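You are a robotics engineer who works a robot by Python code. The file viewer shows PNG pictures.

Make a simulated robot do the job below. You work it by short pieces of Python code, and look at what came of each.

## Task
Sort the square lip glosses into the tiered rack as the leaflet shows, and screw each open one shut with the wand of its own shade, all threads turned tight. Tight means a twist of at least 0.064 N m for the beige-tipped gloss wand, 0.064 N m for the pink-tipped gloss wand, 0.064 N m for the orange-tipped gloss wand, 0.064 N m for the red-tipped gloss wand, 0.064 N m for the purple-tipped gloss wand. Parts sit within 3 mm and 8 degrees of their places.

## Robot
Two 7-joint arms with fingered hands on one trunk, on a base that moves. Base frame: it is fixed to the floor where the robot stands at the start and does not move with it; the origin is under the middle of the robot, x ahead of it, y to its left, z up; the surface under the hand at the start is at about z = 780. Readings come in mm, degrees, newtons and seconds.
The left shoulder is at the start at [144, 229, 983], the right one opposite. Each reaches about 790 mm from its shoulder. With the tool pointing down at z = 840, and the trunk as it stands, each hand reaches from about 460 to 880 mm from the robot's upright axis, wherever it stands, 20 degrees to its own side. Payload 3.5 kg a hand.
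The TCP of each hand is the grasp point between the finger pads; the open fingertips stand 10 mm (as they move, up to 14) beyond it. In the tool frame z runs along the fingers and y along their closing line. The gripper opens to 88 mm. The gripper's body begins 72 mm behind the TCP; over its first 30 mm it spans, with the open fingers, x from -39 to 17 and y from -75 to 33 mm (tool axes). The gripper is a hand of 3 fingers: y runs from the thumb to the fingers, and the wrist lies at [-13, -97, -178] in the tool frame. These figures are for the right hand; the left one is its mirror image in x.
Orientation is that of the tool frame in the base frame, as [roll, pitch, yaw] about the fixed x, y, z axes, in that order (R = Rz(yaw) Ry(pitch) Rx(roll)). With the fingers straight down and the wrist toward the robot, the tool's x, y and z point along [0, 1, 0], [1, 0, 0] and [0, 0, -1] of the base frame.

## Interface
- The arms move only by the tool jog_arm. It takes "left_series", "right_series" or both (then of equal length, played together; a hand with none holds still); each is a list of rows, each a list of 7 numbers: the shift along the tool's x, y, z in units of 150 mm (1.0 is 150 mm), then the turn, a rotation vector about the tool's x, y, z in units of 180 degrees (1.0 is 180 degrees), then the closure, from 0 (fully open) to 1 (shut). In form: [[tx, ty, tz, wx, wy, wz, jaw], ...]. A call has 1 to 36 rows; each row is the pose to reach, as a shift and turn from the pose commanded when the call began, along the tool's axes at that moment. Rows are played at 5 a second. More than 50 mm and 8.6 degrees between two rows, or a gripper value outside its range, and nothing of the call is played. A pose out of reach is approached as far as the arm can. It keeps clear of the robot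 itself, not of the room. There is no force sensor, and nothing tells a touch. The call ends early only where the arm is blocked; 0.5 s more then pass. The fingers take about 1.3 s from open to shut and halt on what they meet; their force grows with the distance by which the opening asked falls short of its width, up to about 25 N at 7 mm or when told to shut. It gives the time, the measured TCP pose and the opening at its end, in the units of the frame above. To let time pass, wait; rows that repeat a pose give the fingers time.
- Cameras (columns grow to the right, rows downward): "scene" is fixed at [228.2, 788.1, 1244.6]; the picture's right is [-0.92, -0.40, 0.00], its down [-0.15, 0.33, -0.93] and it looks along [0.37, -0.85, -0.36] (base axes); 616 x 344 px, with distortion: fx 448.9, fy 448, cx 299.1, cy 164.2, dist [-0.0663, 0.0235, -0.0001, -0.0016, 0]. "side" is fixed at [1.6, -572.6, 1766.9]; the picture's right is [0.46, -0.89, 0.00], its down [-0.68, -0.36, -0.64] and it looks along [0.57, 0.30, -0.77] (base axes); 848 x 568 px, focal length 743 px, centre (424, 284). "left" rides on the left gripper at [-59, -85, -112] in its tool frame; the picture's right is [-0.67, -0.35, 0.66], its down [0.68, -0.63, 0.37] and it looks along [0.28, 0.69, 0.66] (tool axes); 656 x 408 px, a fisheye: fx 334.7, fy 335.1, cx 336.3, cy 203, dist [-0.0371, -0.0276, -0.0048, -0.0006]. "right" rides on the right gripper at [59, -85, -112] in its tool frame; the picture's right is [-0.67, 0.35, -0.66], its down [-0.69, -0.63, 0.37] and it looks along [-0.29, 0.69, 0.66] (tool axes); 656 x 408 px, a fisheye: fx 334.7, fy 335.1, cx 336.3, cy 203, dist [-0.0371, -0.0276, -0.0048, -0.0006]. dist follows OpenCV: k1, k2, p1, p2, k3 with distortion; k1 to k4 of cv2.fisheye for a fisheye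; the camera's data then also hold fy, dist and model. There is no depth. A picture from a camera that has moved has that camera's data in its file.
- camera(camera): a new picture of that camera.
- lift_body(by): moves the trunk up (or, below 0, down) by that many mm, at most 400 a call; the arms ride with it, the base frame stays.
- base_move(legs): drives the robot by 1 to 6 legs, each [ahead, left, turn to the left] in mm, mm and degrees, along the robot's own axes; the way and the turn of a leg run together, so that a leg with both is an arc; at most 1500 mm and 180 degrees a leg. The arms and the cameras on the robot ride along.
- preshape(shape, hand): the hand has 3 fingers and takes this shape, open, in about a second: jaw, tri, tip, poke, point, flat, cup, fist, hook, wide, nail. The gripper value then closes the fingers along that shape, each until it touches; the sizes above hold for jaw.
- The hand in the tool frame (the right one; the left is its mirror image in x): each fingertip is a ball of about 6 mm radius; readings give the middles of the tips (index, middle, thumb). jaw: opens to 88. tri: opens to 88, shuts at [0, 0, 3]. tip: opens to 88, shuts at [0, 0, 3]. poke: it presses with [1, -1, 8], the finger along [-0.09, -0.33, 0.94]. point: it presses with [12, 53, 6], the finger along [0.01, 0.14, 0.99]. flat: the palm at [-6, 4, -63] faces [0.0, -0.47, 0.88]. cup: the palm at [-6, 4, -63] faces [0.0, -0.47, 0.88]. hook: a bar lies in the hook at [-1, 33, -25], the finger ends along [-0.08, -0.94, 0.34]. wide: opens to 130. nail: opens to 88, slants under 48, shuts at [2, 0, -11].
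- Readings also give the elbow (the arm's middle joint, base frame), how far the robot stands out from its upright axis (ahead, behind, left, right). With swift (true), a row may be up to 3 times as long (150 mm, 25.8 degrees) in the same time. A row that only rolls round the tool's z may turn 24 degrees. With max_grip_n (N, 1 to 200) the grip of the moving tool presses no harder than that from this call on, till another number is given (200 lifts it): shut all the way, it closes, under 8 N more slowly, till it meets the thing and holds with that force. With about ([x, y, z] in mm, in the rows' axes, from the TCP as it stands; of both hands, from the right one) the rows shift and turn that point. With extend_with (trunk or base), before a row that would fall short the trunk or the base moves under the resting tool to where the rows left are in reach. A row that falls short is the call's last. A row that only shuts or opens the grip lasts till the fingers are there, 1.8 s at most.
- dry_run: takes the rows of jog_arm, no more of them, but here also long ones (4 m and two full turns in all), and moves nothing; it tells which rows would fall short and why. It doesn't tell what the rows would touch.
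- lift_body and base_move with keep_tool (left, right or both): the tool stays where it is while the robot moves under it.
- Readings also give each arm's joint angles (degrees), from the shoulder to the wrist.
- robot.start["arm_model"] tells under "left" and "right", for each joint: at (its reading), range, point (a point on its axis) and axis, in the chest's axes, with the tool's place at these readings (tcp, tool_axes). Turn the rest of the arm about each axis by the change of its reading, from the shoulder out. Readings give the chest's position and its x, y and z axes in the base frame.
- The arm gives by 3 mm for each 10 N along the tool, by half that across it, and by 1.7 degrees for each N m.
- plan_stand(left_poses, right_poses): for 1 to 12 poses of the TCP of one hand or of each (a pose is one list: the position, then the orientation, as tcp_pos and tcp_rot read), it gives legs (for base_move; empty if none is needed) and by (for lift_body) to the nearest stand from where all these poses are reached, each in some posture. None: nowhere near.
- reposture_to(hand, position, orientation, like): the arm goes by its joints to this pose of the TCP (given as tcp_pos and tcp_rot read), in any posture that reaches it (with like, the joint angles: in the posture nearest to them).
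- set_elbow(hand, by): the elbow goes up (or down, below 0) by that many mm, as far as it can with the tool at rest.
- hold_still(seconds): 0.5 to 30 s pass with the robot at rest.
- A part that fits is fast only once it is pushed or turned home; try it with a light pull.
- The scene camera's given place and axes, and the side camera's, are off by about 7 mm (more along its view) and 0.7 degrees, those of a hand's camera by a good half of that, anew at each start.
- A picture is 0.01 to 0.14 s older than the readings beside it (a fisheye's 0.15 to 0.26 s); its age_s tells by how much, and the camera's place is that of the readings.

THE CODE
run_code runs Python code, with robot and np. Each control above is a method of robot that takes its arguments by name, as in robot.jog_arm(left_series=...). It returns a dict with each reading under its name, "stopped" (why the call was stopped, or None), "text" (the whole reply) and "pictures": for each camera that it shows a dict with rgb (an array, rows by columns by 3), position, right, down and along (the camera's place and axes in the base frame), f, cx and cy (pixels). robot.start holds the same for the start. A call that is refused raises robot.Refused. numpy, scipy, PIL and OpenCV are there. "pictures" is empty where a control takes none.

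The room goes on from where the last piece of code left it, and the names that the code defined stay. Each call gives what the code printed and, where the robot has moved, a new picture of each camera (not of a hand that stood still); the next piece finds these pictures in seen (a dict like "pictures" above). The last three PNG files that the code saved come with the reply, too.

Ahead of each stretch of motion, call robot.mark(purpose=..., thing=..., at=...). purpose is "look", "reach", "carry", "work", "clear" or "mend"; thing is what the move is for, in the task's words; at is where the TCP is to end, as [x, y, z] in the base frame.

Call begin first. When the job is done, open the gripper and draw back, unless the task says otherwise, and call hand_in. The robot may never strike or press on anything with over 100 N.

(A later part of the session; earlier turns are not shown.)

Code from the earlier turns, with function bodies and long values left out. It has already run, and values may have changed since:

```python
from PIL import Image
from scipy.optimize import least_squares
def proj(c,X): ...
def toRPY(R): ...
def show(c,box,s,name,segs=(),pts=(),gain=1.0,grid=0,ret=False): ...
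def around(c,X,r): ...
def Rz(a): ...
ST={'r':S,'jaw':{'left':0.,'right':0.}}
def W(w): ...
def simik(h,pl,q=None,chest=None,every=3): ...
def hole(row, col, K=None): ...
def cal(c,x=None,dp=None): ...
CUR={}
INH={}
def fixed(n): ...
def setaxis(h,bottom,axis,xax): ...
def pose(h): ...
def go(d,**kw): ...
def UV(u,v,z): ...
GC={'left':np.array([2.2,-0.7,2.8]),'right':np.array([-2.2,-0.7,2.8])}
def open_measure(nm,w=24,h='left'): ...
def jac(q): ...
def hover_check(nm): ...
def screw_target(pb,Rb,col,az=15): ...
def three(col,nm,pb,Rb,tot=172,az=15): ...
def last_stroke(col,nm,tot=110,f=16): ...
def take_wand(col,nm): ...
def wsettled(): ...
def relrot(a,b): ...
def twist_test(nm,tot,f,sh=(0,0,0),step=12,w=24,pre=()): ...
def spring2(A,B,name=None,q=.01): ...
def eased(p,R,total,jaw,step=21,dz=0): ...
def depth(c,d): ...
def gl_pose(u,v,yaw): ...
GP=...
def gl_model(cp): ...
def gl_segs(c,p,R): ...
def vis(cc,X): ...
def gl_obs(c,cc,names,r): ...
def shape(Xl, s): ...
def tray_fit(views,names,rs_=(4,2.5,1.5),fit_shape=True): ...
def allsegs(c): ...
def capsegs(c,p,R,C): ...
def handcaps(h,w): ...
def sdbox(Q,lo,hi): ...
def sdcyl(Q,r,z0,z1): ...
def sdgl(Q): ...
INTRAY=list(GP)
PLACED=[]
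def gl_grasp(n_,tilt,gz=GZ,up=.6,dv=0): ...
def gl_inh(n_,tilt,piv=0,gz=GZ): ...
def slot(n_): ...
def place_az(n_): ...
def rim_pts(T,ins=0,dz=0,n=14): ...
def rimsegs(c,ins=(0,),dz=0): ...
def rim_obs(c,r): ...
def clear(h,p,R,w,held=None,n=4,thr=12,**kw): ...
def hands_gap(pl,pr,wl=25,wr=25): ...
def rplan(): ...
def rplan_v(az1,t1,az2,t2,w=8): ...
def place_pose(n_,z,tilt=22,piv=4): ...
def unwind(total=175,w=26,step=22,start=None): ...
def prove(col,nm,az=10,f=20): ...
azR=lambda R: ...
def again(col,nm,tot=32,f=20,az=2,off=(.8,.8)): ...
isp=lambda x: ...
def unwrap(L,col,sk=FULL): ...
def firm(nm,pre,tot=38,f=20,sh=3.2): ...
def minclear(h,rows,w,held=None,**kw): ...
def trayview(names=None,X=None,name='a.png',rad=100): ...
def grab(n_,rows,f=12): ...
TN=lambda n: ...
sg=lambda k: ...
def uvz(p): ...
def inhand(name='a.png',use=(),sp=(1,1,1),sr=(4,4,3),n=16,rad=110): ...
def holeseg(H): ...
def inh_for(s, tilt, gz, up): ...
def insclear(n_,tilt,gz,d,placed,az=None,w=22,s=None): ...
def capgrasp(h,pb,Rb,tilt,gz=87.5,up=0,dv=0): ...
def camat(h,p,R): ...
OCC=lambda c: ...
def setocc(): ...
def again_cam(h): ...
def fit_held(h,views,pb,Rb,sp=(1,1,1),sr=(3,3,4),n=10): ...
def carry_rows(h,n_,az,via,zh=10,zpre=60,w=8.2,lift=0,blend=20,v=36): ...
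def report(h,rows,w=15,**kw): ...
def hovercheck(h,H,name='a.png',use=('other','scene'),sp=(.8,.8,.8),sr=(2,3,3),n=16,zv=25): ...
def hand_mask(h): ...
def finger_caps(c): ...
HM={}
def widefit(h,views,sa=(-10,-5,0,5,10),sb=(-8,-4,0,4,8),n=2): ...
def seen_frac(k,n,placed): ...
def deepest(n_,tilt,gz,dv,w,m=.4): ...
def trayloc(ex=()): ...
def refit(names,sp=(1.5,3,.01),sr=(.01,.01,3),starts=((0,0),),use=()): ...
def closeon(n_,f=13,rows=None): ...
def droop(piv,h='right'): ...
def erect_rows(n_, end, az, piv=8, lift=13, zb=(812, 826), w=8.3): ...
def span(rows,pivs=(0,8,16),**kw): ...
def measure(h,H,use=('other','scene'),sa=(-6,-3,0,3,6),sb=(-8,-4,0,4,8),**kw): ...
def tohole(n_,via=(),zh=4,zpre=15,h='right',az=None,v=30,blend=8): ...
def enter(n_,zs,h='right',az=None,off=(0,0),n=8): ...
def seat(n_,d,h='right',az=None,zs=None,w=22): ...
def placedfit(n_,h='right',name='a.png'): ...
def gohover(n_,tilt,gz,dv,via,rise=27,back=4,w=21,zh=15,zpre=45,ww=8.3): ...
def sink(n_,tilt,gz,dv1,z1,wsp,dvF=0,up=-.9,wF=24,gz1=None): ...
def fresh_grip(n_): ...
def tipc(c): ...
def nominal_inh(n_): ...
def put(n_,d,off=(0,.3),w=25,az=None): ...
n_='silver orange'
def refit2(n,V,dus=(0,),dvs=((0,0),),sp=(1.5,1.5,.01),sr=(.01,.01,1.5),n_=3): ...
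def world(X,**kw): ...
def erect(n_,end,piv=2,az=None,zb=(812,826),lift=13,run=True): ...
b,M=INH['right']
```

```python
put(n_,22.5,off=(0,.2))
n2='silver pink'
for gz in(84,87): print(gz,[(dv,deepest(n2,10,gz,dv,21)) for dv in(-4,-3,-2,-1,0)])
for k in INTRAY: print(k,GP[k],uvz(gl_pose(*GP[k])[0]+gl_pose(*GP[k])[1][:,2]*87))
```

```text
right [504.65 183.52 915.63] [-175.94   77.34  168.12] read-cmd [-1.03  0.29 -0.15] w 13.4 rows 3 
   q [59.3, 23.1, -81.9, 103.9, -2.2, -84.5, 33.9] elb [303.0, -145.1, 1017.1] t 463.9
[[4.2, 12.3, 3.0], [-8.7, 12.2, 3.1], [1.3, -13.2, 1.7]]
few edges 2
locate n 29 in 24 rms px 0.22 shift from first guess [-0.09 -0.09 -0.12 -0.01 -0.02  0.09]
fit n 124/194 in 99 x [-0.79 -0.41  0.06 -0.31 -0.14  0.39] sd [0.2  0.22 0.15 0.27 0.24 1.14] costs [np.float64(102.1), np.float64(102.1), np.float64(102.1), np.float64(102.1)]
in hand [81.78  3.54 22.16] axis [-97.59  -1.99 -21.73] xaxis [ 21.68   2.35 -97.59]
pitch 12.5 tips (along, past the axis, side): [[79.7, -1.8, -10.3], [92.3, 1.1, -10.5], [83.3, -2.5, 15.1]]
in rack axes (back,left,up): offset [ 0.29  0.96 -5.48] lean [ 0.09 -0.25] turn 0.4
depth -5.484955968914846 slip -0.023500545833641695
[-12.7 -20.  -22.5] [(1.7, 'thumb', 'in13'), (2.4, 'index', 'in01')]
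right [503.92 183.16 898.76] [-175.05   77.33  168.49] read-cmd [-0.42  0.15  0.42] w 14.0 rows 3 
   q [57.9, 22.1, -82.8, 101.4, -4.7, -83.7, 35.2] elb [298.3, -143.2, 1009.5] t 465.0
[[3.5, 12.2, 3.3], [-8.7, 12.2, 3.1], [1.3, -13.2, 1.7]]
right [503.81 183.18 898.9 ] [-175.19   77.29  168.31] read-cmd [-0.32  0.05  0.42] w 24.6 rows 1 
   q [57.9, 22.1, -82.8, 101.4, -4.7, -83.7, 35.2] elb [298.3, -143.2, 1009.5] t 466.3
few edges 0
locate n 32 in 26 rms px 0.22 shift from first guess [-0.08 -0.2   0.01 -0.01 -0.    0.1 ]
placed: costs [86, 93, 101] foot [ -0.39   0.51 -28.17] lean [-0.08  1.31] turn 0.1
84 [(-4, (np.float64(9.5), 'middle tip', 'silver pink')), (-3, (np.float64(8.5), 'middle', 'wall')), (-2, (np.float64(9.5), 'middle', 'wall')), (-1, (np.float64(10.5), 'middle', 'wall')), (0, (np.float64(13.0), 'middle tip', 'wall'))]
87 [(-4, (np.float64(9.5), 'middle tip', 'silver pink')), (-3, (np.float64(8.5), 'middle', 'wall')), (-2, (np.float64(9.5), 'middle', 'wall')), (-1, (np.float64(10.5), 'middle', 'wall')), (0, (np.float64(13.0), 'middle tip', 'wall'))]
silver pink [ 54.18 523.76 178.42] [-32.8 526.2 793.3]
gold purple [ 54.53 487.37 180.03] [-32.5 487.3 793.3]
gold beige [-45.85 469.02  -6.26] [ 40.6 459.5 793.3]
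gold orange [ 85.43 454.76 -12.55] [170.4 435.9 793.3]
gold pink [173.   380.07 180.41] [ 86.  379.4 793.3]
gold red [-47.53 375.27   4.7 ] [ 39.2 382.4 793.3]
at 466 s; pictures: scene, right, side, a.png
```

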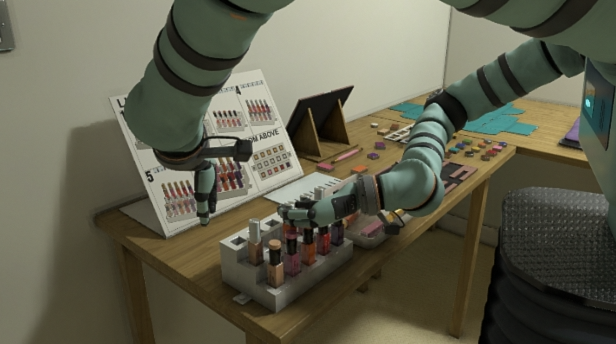

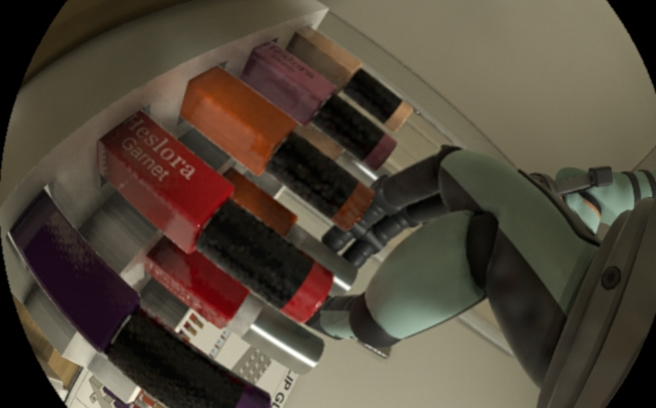

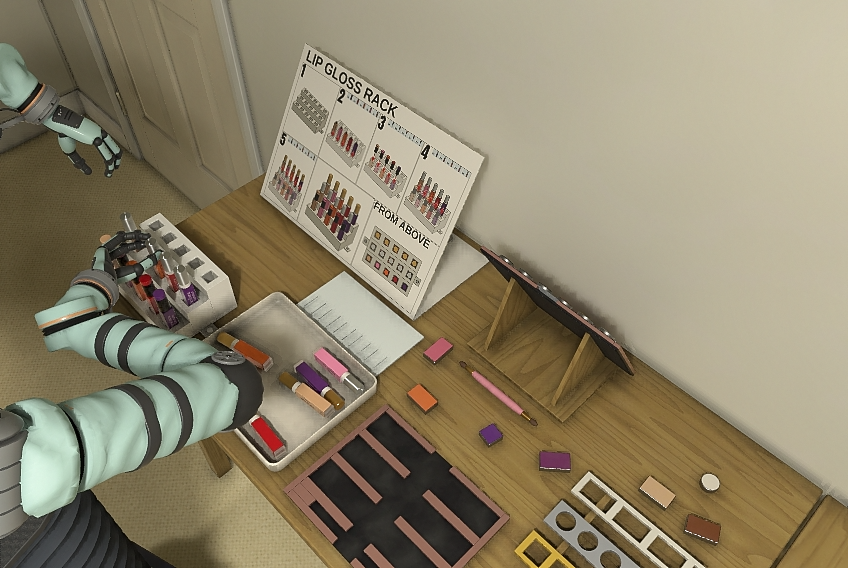

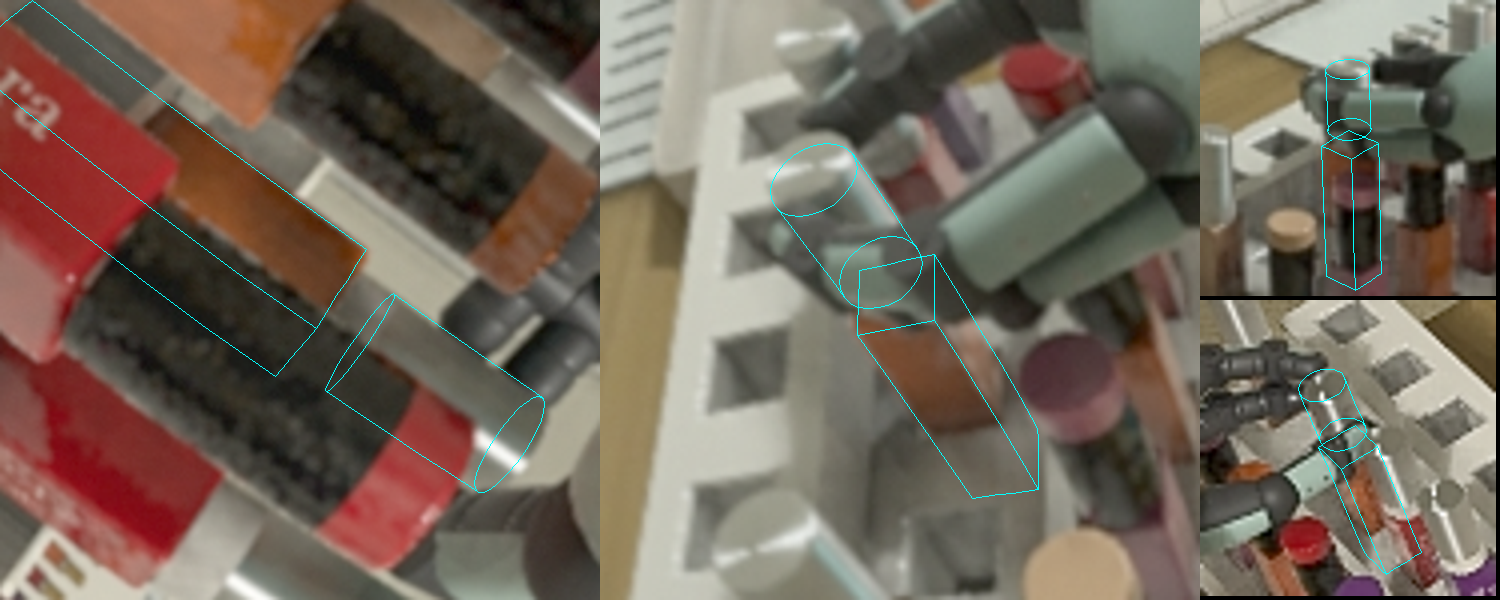

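```python
import inspect
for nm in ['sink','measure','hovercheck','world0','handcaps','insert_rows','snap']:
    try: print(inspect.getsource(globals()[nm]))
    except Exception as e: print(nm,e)
s_,sc_=fixed('side'); c_,cc_=fixed('scene')
show(sc_,around(sc_,UV(200,440,820),170),5,'a.png',[s for n in INTRAY for s in gl_segs(sc_,*gl_pose(*GP[n]))],gain=1.3)
show(cc_,(0,0,616,344),2,'b.png',gain=1.2)
```

```text
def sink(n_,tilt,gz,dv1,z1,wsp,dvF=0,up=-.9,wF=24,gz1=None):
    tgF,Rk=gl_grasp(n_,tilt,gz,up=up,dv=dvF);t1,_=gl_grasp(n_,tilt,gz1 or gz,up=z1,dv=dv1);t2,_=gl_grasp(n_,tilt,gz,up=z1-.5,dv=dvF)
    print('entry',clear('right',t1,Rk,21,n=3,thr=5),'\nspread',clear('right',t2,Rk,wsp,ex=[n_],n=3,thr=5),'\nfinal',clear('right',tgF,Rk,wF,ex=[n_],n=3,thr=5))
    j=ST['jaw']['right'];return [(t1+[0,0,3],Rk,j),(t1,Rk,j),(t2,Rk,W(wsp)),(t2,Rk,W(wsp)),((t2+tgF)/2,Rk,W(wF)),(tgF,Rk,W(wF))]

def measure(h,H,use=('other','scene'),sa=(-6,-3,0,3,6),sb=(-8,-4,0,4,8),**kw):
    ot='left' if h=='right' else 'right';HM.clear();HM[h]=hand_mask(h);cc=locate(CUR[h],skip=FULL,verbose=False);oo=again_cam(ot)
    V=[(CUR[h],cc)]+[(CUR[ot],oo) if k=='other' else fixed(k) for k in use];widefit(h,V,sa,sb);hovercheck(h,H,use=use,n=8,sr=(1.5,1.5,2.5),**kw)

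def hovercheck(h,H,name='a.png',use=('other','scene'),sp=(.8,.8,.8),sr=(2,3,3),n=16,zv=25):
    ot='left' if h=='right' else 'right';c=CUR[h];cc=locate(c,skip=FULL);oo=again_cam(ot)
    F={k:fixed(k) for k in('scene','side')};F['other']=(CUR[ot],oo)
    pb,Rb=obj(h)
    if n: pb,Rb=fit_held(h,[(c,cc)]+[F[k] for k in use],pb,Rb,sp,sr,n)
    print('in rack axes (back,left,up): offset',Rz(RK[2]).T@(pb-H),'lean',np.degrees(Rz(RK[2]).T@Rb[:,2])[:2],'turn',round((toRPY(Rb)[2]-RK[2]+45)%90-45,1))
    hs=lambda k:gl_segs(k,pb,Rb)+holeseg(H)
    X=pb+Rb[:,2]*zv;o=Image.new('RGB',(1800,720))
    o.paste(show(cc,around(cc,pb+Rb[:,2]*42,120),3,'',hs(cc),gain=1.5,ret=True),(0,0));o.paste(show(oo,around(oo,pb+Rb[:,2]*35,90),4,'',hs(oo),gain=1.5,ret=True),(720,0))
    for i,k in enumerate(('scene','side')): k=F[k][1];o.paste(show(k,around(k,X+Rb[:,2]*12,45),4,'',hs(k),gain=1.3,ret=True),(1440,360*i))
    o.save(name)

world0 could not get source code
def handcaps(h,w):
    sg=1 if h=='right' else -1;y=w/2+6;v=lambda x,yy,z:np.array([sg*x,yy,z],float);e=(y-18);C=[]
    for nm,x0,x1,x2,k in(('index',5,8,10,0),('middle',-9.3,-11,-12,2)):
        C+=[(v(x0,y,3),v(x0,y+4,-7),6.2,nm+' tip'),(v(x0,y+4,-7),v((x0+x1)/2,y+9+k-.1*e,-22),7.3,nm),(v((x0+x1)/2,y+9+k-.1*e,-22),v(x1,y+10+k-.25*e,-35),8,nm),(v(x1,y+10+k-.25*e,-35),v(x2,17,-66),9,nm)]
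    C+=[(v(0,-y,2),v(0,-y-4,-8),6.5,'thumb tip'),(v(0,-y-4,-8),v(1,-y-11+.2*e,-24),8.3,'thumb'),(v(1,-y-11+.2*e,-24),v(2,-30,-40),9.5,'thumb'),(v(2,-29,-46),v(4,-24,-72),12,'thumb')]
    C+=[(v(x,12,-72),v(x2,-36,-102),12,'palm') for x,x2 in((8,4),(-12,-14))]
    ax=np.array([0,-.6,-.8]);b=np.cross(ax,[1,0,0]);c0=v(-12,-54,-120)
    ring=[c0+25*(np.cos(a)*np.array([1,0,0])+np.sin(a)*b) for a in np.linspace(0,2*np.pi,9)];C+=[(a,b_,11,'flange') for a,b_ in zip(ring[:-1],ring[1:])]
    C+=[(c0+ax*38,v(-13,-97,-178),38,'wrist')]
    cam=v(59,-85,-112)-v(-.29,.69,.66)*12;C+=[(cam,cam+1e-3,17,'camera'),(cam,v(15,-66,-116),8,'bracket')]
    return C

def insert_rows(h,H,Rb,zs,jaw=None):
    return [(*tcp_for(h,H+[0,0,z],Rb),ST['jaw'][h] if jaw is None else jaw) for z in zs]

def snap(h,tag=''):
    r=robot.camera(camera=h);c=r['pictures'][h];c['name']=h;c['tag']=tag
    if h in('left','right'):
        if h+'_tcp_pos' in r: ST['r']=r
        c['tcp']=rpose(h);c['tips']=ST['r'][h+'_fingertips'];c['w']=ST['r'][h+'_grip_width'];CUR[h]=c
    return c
at 466 s; pictures: a.png, b.png
```

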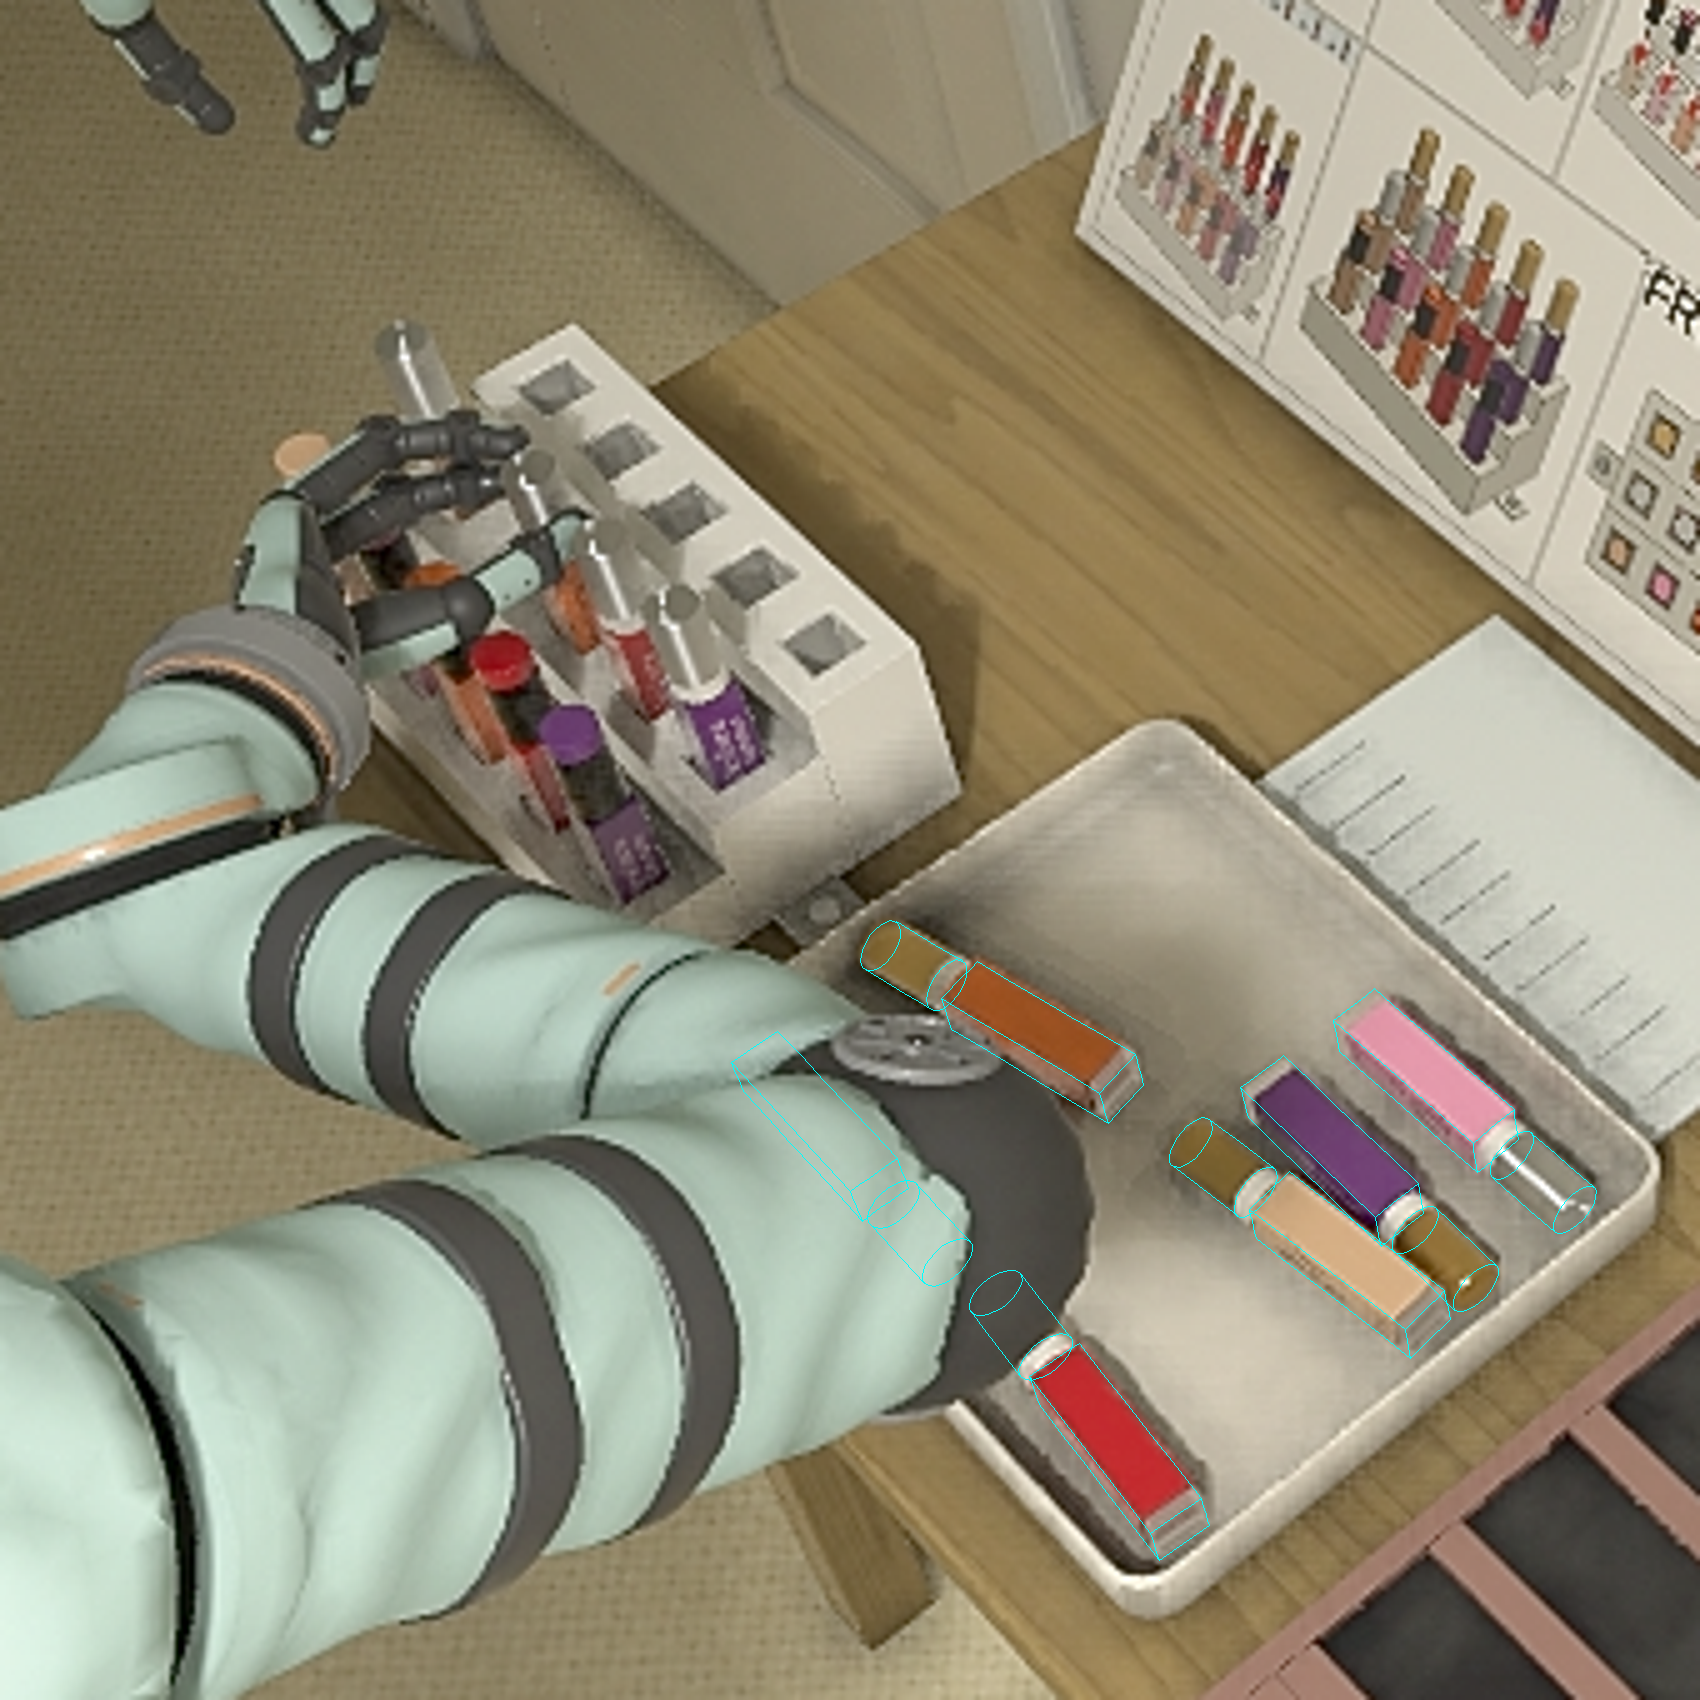

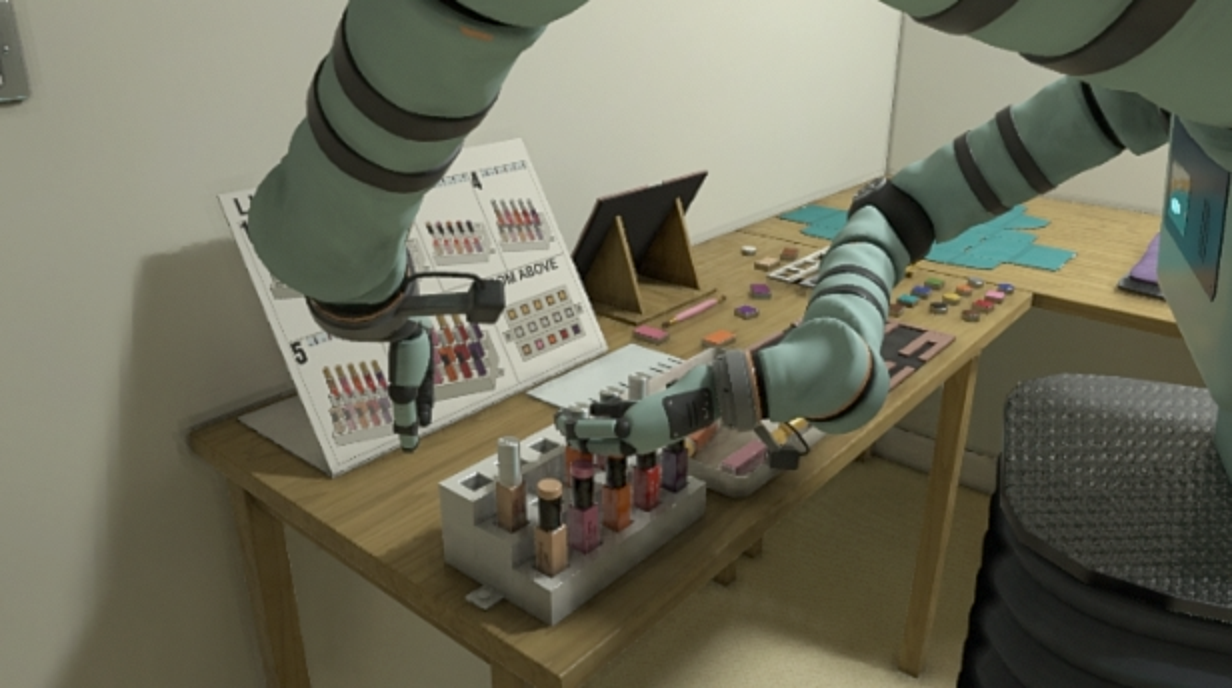

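```python
n_='silver pink'
for d in (12,18,22,25): print(d,[insclear(n_,9,86.5,d,PLACED,w=w) for w in (15,22,25)])
for tilt in (9,12):
  for w in (21,23):
    print(tilt,w,[(dv,deepest(n_,tilt,86.5,dv,w)) for dv in (-4,-3,-2,-1,0)])
tg,Rk=gl_grasp(n_,9,86.5,up=-.9)
print(uvz(tg),clear('right',tg,Rk,23,ex=[n_],n=6,thr=8))
for sh in (4,6,7,8,10):
    tg2=tg-Rk[:,1]*sh
    print(sh,clear('right',tg2,Rk,23,ex=[n_],n=6,thr=5),clear('right',tg2,Rk,21,ex=[n_],n=6,thr=5))
```

```text
12 [(9.0, 'index', 'in10'), (6.0, 'index', 'in10'), (4.8, 'index', 'in10')]
18 [(5.1, 'index', 'in00'), (4.2, 'index', 'in00'), (4.0, 'index', 'in00')]
22 [(1.6, 'index', 'in00'), (0.4, 'index', 'in00'), (0.1, 'index', 'in00')]
25 [(-0.8, 'index', 'in00'), (-2.4, 'index', 'in00'), (-2.8, 'index', 'in00')]
9 21 [(-4, (np.float64(9.5), 'middle tip', 'silver pink')), (-3, (np.float64(8.0), 'middle', 'wall')), (-2, (np.float64(9.5), 'middle', 'wall')), (-1, (np.float64(10.5), 'middle', 'wall')), (0, (np.float64(13.0), 'middle tip', 'wall'))]
9 23 [(-4, (np.float64(8.0), 'middle', 'wall')), (-3, (np.float64(9.5), 'middle', 'wall')), (-2, (np.float64(10.5), 'middle', 'wall')), (-1, (np.float64(13.0), 'middle tip', 'wall')), (0, (np.float64(15.5), 'middle tip', 'wall'))]
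12 21 [(-4, (np.float64(10.0), 'middle tip', 'silver pink')), (-3, (np.float64(8.5), 'middle', 'wall')), (-2, (np.float64(10.0), 'middle', 'wall')), (-1, (np.float64(11.0), 'middle', 'wall')), (0, (np.float64(13.0), 'middle tip', 'wall'))]
12 23 [(-4, (np.float64(8.5), 'middle', 'wall')), (-3, (np.float64(10.0), 'middle', 'wall')), (-2, (np.float64(11.0), 'middle', 'wall')), (-1, (np.float64(13.0), 'middle tip', 'wall')), (0, (np.float64(15.5), 'middle tip', 'wall'))]
[-30.5 526.8 795.5] [(-6.7, 'middle', 'wall'), (3.6, 'thumb', 'gold purple')]
4 [(-3.5, 'middle', 'wall'), (0.2, 'thumb', 'gold purple')] [(-2.6, 'middle', 'wall'), (1.0, 'thumb', 'gold purple')]
6 [(-1.7, 'middle', 'wall'), (-1.4, 'thumb', 'gold purple')] [(-0.9, 'middle', 'wall'), (-0.6, 'thumb', 'gold purple')]
7 [(-2.1, 'thumb', 'gold purple'), (-0.8, 'middle', 'wall')] [(-1.4, 'thumb', 'gold purple'), (0.0, 'middle', 'wall')]
8 [(-2.9, 'thumb', 'gold purple'), (0.1, 'middle', 'wall')] [(-2.1, 'thumb', 'gold purple'), (0.9, 'middle', 'wall')]
10 [(-4.2, 'thumb', 'gold purple'), (1.9, 'middle', 'wall')] [(-3.6, 'thumb', 'gold purple'), (2.8, 'middle', 'wall')]
at 466 s; pictures: none, as the robot has not moved
```

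```python
gohover('silver pink',9,86.5,-3,[((215,425,950),.2),((70,490,900),.7)],rise=30,zh=17,zpre=48)
```

```text
([1.3, 2.2, 10.2, 18.2, 26.1, 32.2, 39.3, 50.2, 64.6, 82.7, 98.8, 92.5, 86.1, 74.9, 63.3, 51.9, 38.4, 21.6, 6.7, 3.4], (1.3, 'index tip', 'in12')) 109
right [ 490.98 -187.43  813.94] [179.84  -9.01  74.05] read-cmd [ 0.96 -0.    0.58] w 21.4 rows 20 
   q [15.2, 48.2, -18.0, 105.8, 48.1, -75.2, 72.5] elb [120.4, -316.0, 979.5] t 471.4
[[5.4, 17.2, 3.0], [-9.2, 16.3, 3.3], [-0.4, -17.1, 2.1]]
locate_by n 182 in 153 shift [ 0.69  0.42 -0.18  0.02 -0.15  0.16]
[ 1.2  1.8 17.5]
at 471 s; pictures: scene, right, side, a.png
```

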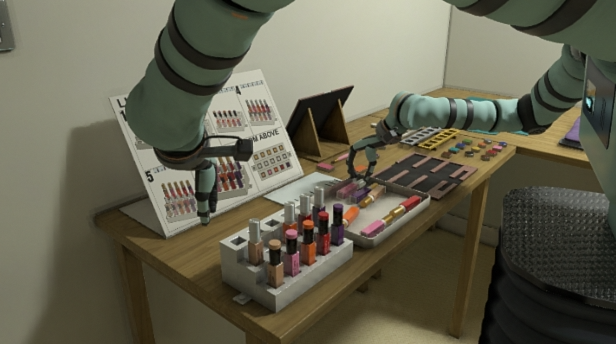

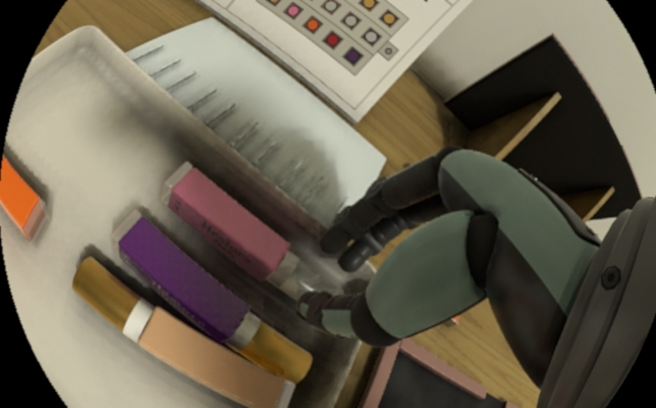

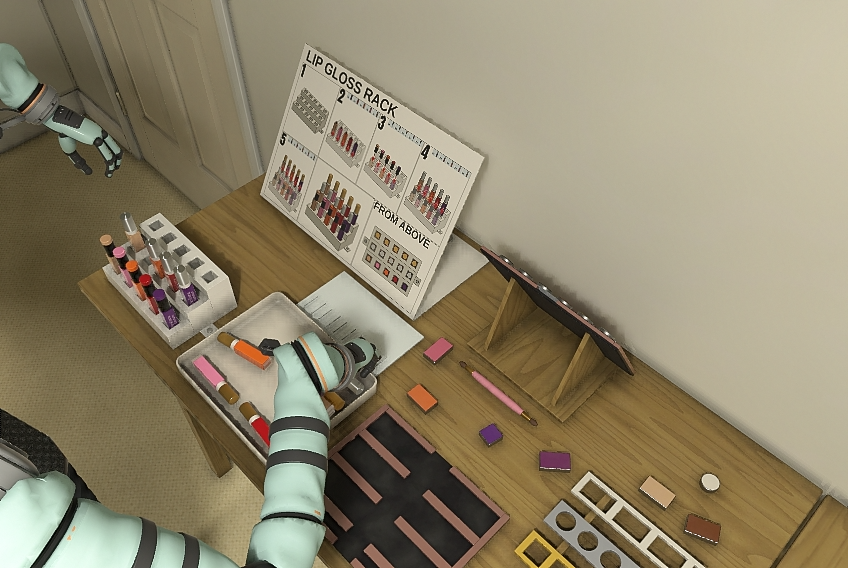

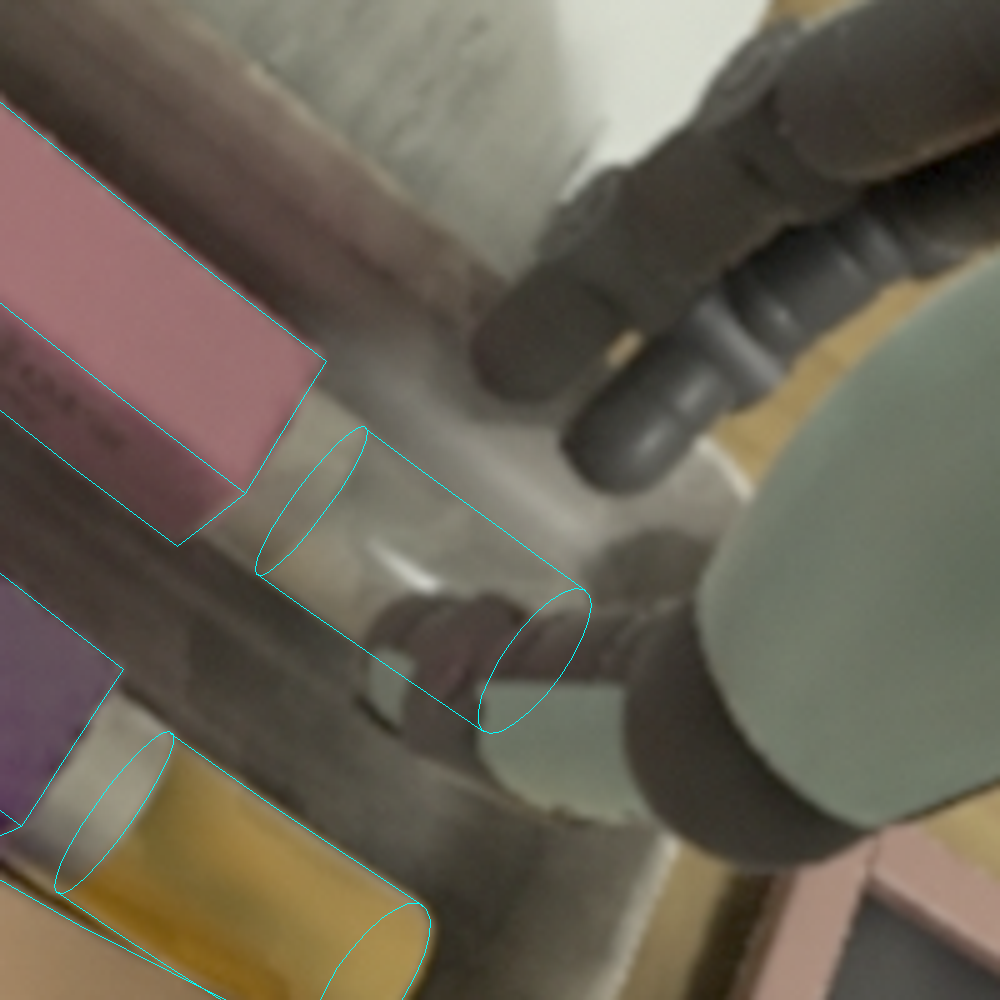

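```python
n_='silver pink';g0=GP[n_].copy();j=ST['jaw']['right']
def tgt(dv,z,dyaw):
    p,R=gl_grasp(n_,9,86.5,up=z,dv=dv);R2=Rz(dyaw)@R
    return p+R@GC['right']-R2@GC['right'],R2
rows=[(*tgt(-3,12.5,0),j),(*tgt(-3.2,9.3,0),j),(*tgt(-6,8,2),j),(*tgt(-8.5,5,4),j),(*tgt(-10.3,3.5,5.5),j),(*tgt(-9,1.5,5.5),j),(*tgt(-8,-.9,5.5),j)]
for p,R,_ in rows: print(uvz(p),clear('right',p,R,21.4,n=4,thr=4))
robot.mark(purpose='reach',thing=TN(n_),at=list(rows[-1][0]))
r=go({'right':rows},tag='sink '+n_);print(r['right_fingertips'])
GP[n_]=np.array([g0[0],g0[1]+1.3,g0[2]+5.5])
trayloc(ex=[n_,'gold purple','gold beige']);c=CUR['right'];V=[(c,cal(c)),fixed('scene')]
refit2(n_,V,dvs=((0,0),(0,2),(0,-2),(-2,-2),(2,2)))
refit2('gold purple',V,dvs=((0,0),(0,-2),(0,-4),(-2,-4)));refit2('gold beige',V,dvs=((0,0),(-2,0),(-4,0)))
print(uvz(pose('right')[0])-uvz(gl_grasp(n_,9,86.5,up=0)[0]));trayview(rad=130)
```

```text
[-30.6 523.8 808.9] [(2.9, 'middle tip', 'wall'), (3.2, 'middle tip', 'silver pink')]
[-30.6 523.6 805.7] [(1.1, 'middle', 'wall'), (1.3, 'middle tip', 'silver pink')]
[-30.7 520.7 804.4] [(-1.6, 'middle tip', 'silver pink'), (2.6, 'middle', 'wall'), (3.8, 'thumb tip', 'gold purple')]
[-30.7 518.2 801.4] [(-5.0, 'middle tip', 'silver pink'), (0.2, 'thumb tip', 'gold purple'), (3.3, 'middle', 'wall')]
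[-30.8 516.3 799.9] [(-7.3, 'index tip', 'silver pink'), (-2.1, 'thumb tip', 'gold purple')]
[-30.7 517.6 797.9] [(-7.0, 'index tip', 'silver pink'), (-1.6, 'thumb tip', 'gold purple'), (2.0, 'middle', 'wall')]
[-30.7 518.6 795.5] [(-6.4, 'index tip', 'silver pink'), (-2.2, 'thumb', 'gold purple'), (0.0, 'middle', 'wall')]
right [ 484.56 -186.27  795.6 ] [179.95  -9.    79.43] read-cmd [-1.6  -0.93  0.29] w 21.4 rows 7 
   q [13.9, 49.2, -19.5, 103.8, 48.7, -68.1, 64.7] elb [113.0, -318.4, 986.2] t 473.3
[[5.4, 17.2, 3.0], [-9.2, 16.3, 3.3], [-0.4, -17.1, 2.1]]
locate_by n 14 in 12 shift [-0.12  0.42  0.19  0.05  0.    0.01]
silver pink cost [84, 85, 86] moved: bottom [0.6 3.8] cap [0.8 1.9]
gold purple cost [71, 77, 78] moved: bottom [-0.9  4.2] cap [-0.9  2. ]
gold beige cost [70, 72, 85] moved: bottom [-1.2 -1.3] cap [-0.9  2.3]
[-1.  -4.  -0.7]
at 473 s; pictures: scene, right, side, a.png
```

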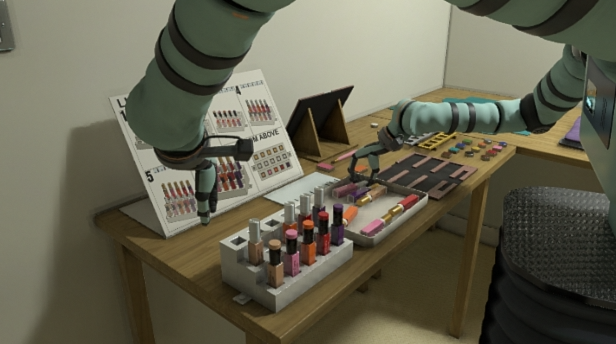

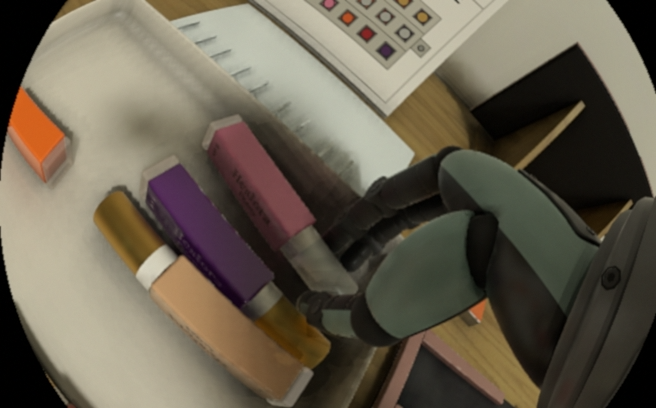

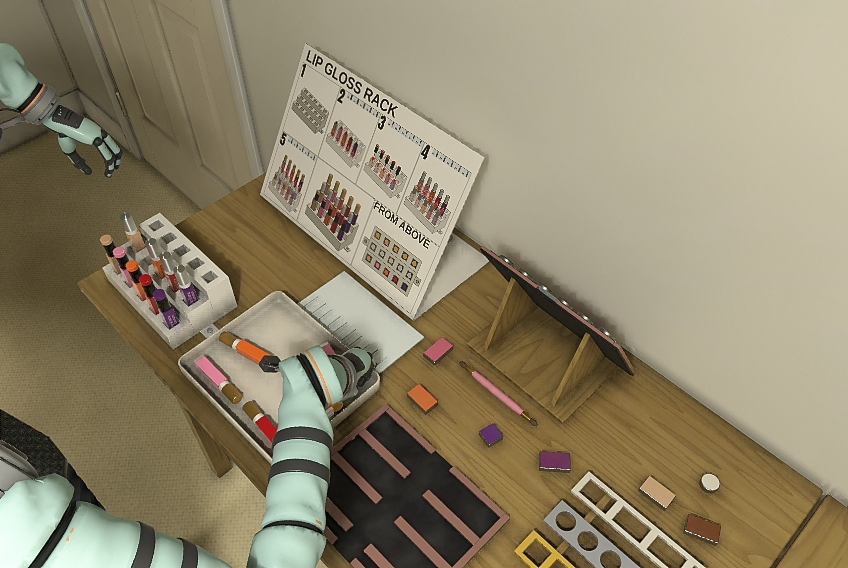

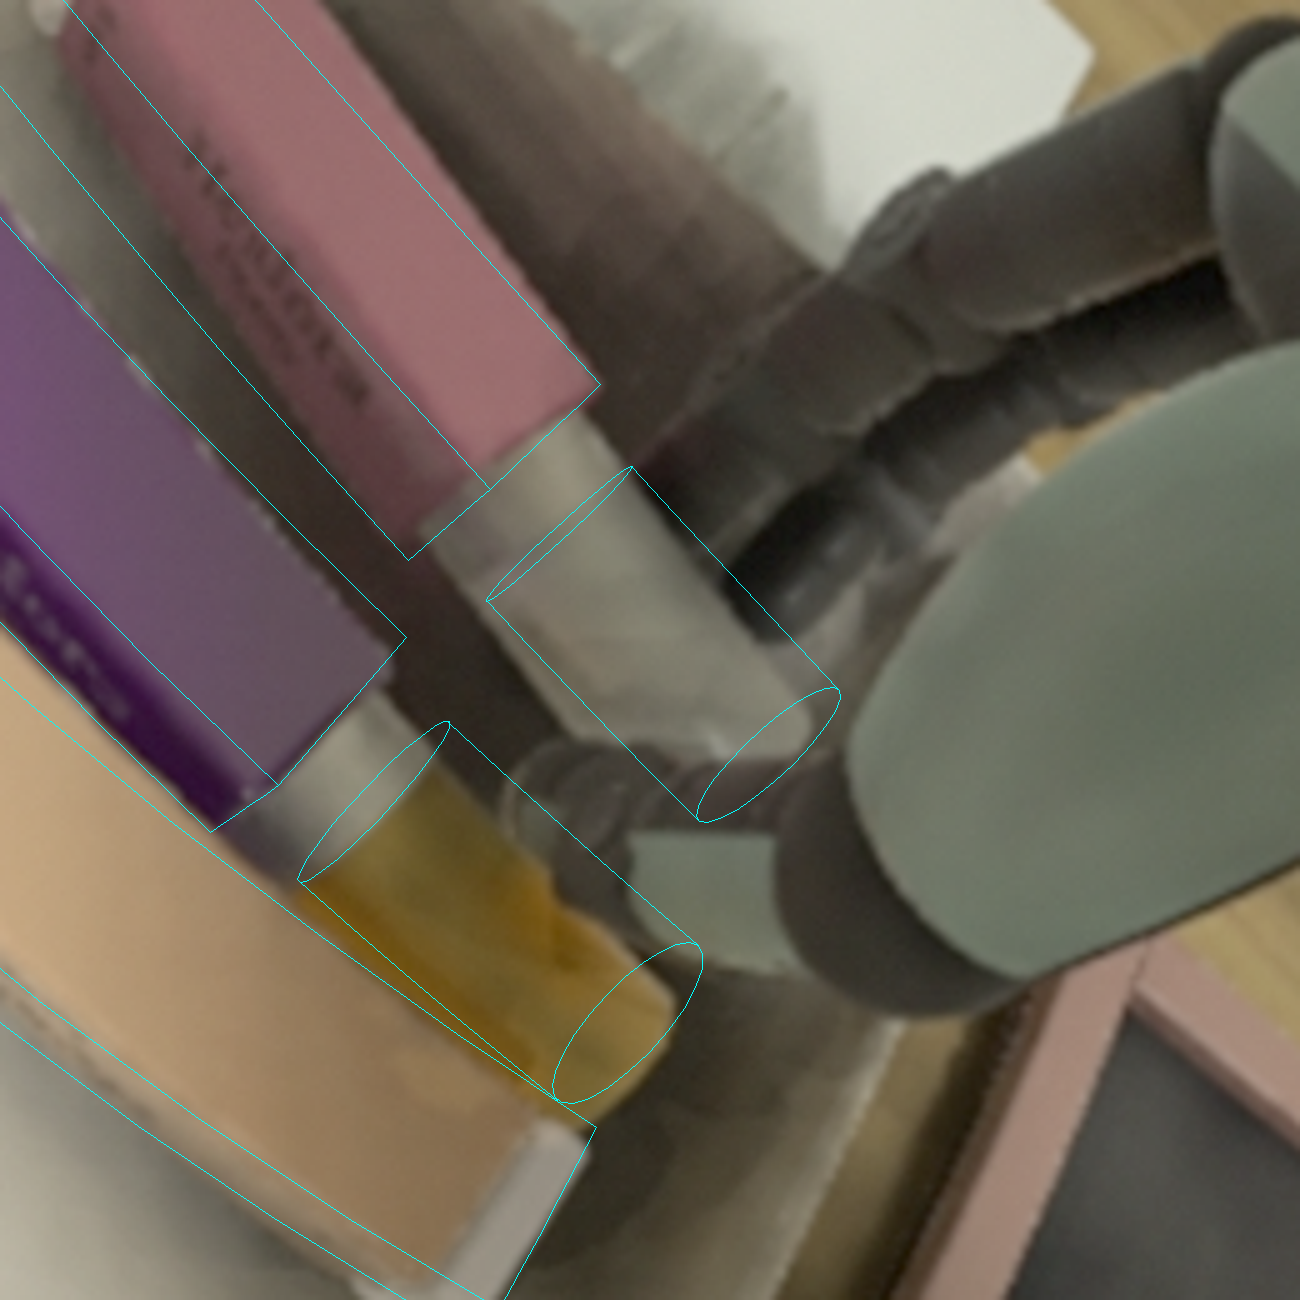

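```python
s2,sc2=fixed('side')
import cv2
def tmatch(A,B,x,y,r=9,s=8):
    a=cv2.resize(A['rgb'][y-r:y+r,x-r:x+r],None,fx=4,fy=4,interpolation=cv2.INTER_CUBIC);b=cv2.resize(B['rgb'][y-r-s:y+r+s,x-r-s:x+r+s],None,fx=4,fy=4,interpolation=cv2.INTER_CUBIC)
    m=cv2.matchTemplate(b,a,cv2.TM_CCOEFF_NORMED);i=np.unravel_index(m.argmax(),m.shape);return np.array([i[1]/4-s,i[0]/4-s]),round(float(m.max()),2)
def onz(c,uv,z):
    o=least_squares(lambda x:proj(c,np.r_[x,z])[0]-uv,[500,0]);return np.r_[o.x,z]
for nm,X,z in (('back-left',UV(186,549,806),806),('back-right',UV(-60,549,806),806),('front-right',UV(-60,354,806),806),('orange cap',UV(180,434,800),800),('red bottom',UV(-47,375,800),800)):
    x,y=proj(sc_,X)[0].round().astype(int);d,q=tmatch(s_,s2,x,y);print(nm,d,q,uvz(onz(sc_,np.array([x,y])+d,z)-onz(sc_,np.array([x,y]),z)))
o=Image.new('RGB',(1700,850))
for i,k in enumerate((sc_,sc2)): o.paste(show(k,around(k,UV(60,450,800),106),4,'',[[UV(-61.6,352.6,806),UV(188,352.6,806)],[UV(188,352.6,806),UV(188,551.2,806)],[UV(188,551.2,806),UV(-61.6,551.2,806)],[UV(-61.6,551.2,806),UV(-61.6,352.6,806)]],gain=1.3,ret=True),(850*i,0))
o.save('b.png')
```

```text
back-left [ 0.5 -1. ] 0.97 [1.1 1.9 0. ]
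back-right [ 3.   -2.75] 0.81 [0.4 6.6 0. ]
front-right [-1.   -7.75] 0.62 [10.5  6.2  0. ]
orange cap [ 5.75 -3.  ] 0.33 [-1.5 10.   0. ]
red bottom [-0.75 -5.25] 0.55 [7.3 4.3 0. ]
at 473 s; pictures: b.png
```

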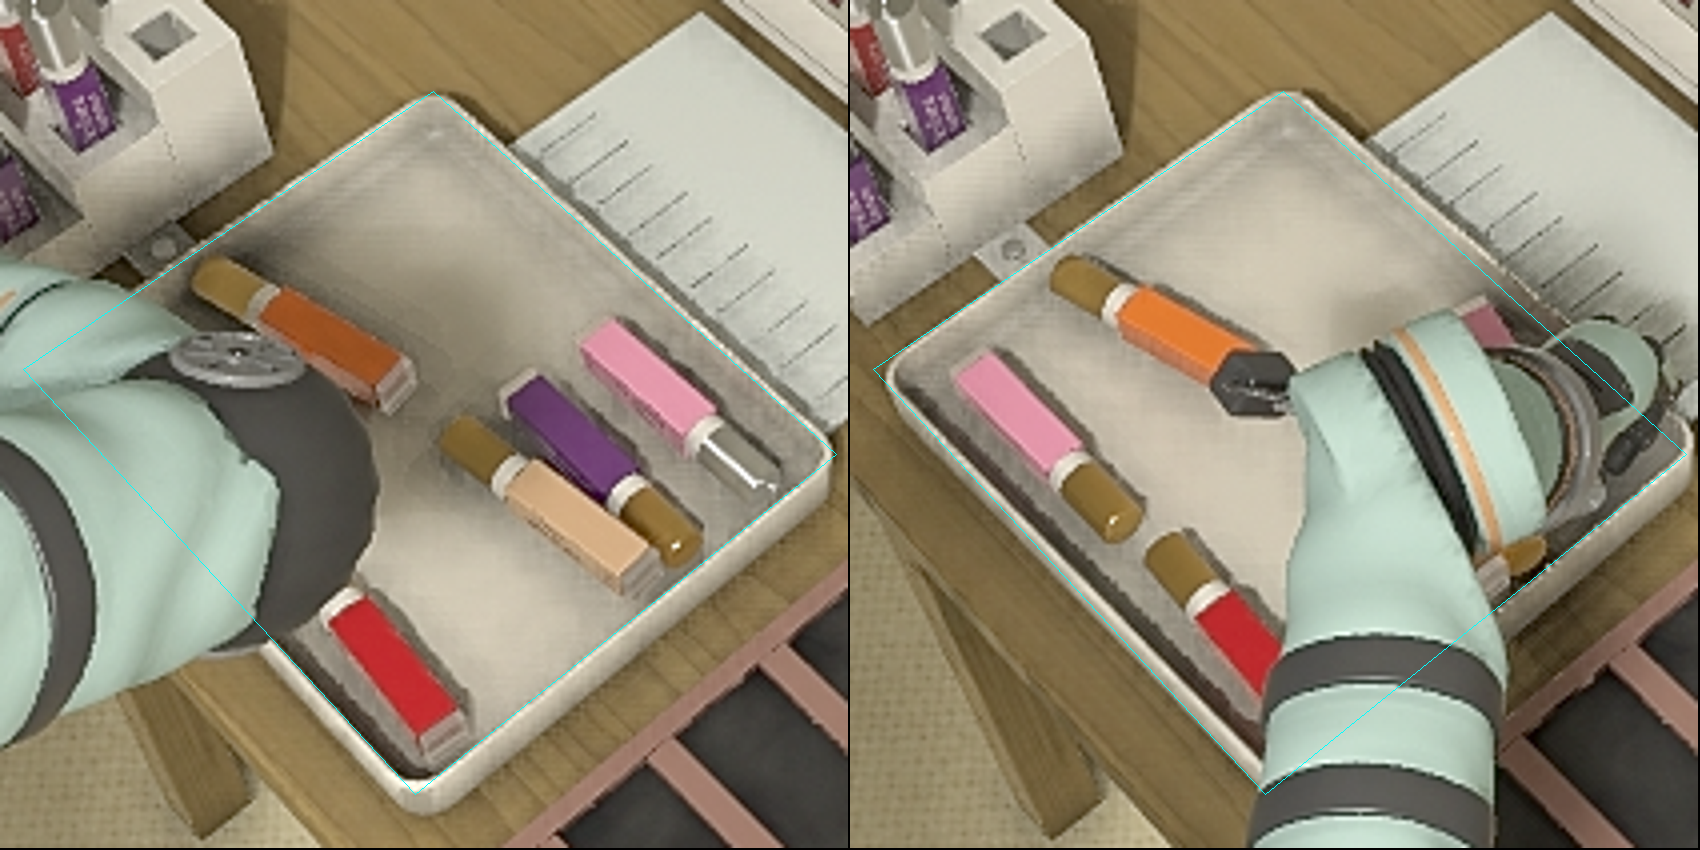

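```python
c=CUR['right'];c.pop('dp',None);print(c.get('dp0'),c.keys())
HM.clear();HM['right']=hand_mask('right')
V=[(c,cal(c))]
GP[n_]=np.array([54.5,523,184.])
for it in range(2): refit2(n_,V,dvs=((0,0),(0,-3),(-3,0),(-3,-3),(3,0),(3,-3),(-6,-3)),n_=4)
GP['gold purple']=np.array([54,487,182.]);GP['gold beige']=np.array([-46,465,-4.])
for k in('gold purple','gold beige'):
    for it in range(2): refit2(k,V,dvs=((0,0),(0,-3),(-3,0),(-3,-3),(3,0),(3,-3),(3,3),(0,3)),n_=4)
print({k:GP[k] for k in INTRAY})
print(uvz(pose('right')[0])-uvz(gl_grasp(n_,9,86.5,up=0)[0]),toRPY(pose('right')[1]),toRPY(gl_grasp(n_,9,86.5,up=0)[1]));trayview(rad=170,X=UV(0,500,795))
```

```text
[ 1.39  1.22 -0.02  0.01  0.04  0.11] dict_keys(['position', 'right', 'down', 'along', 'f', 'cx', 'cy', 'fy', 'dist', 'model', 'age_s', 'rgb', 'name', 'tag', 'tcp', 'tips', 'w', 'dp0', 'f32'])
silver pink cost [45, 46, 47] moved: bottom [-0.6 -4.4] cap [-0.7 -3.4]
silver pink cost [46, 48, 48] moved: bottom [1. 2.] cap [ 1.2 -1. ]
gold purple cost [41, 47, 49] moved: bottom [-0.9  4.7] cap [-0.8  2.4]
gold purple cost [36, 39, 41] moved: bottom [-2.   1.8] cap [-1.7 -1.7]
gold beige cost [41, 43, 46] moved: bottom [1.2 3.1] cap [1.2 1.9]
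gold beige cost [43, 44, 45] moved: bottom [ 0.4 -3.2] cap [ 0.5 -2.1]
{'silver pink': array([ 54.91, 520.64, 185.34]), 'gold purple': array([ 51.05, 493.55, 185.86]), 'gold beige': array([-44.37, 464.89,  -4.02]), 'gold orange': array([ 85.43, 454.76, -12.55]), 'gold pink': array([173.  , 380.07, 180.41]), 'gold red': array([-47.53, 375.27,   4.7 ])}
[-3.3  3.8 -0.7] [179.92  -9.    79.32] [180.    -9.    67.08]
at 473 s; pictures: a.png
```

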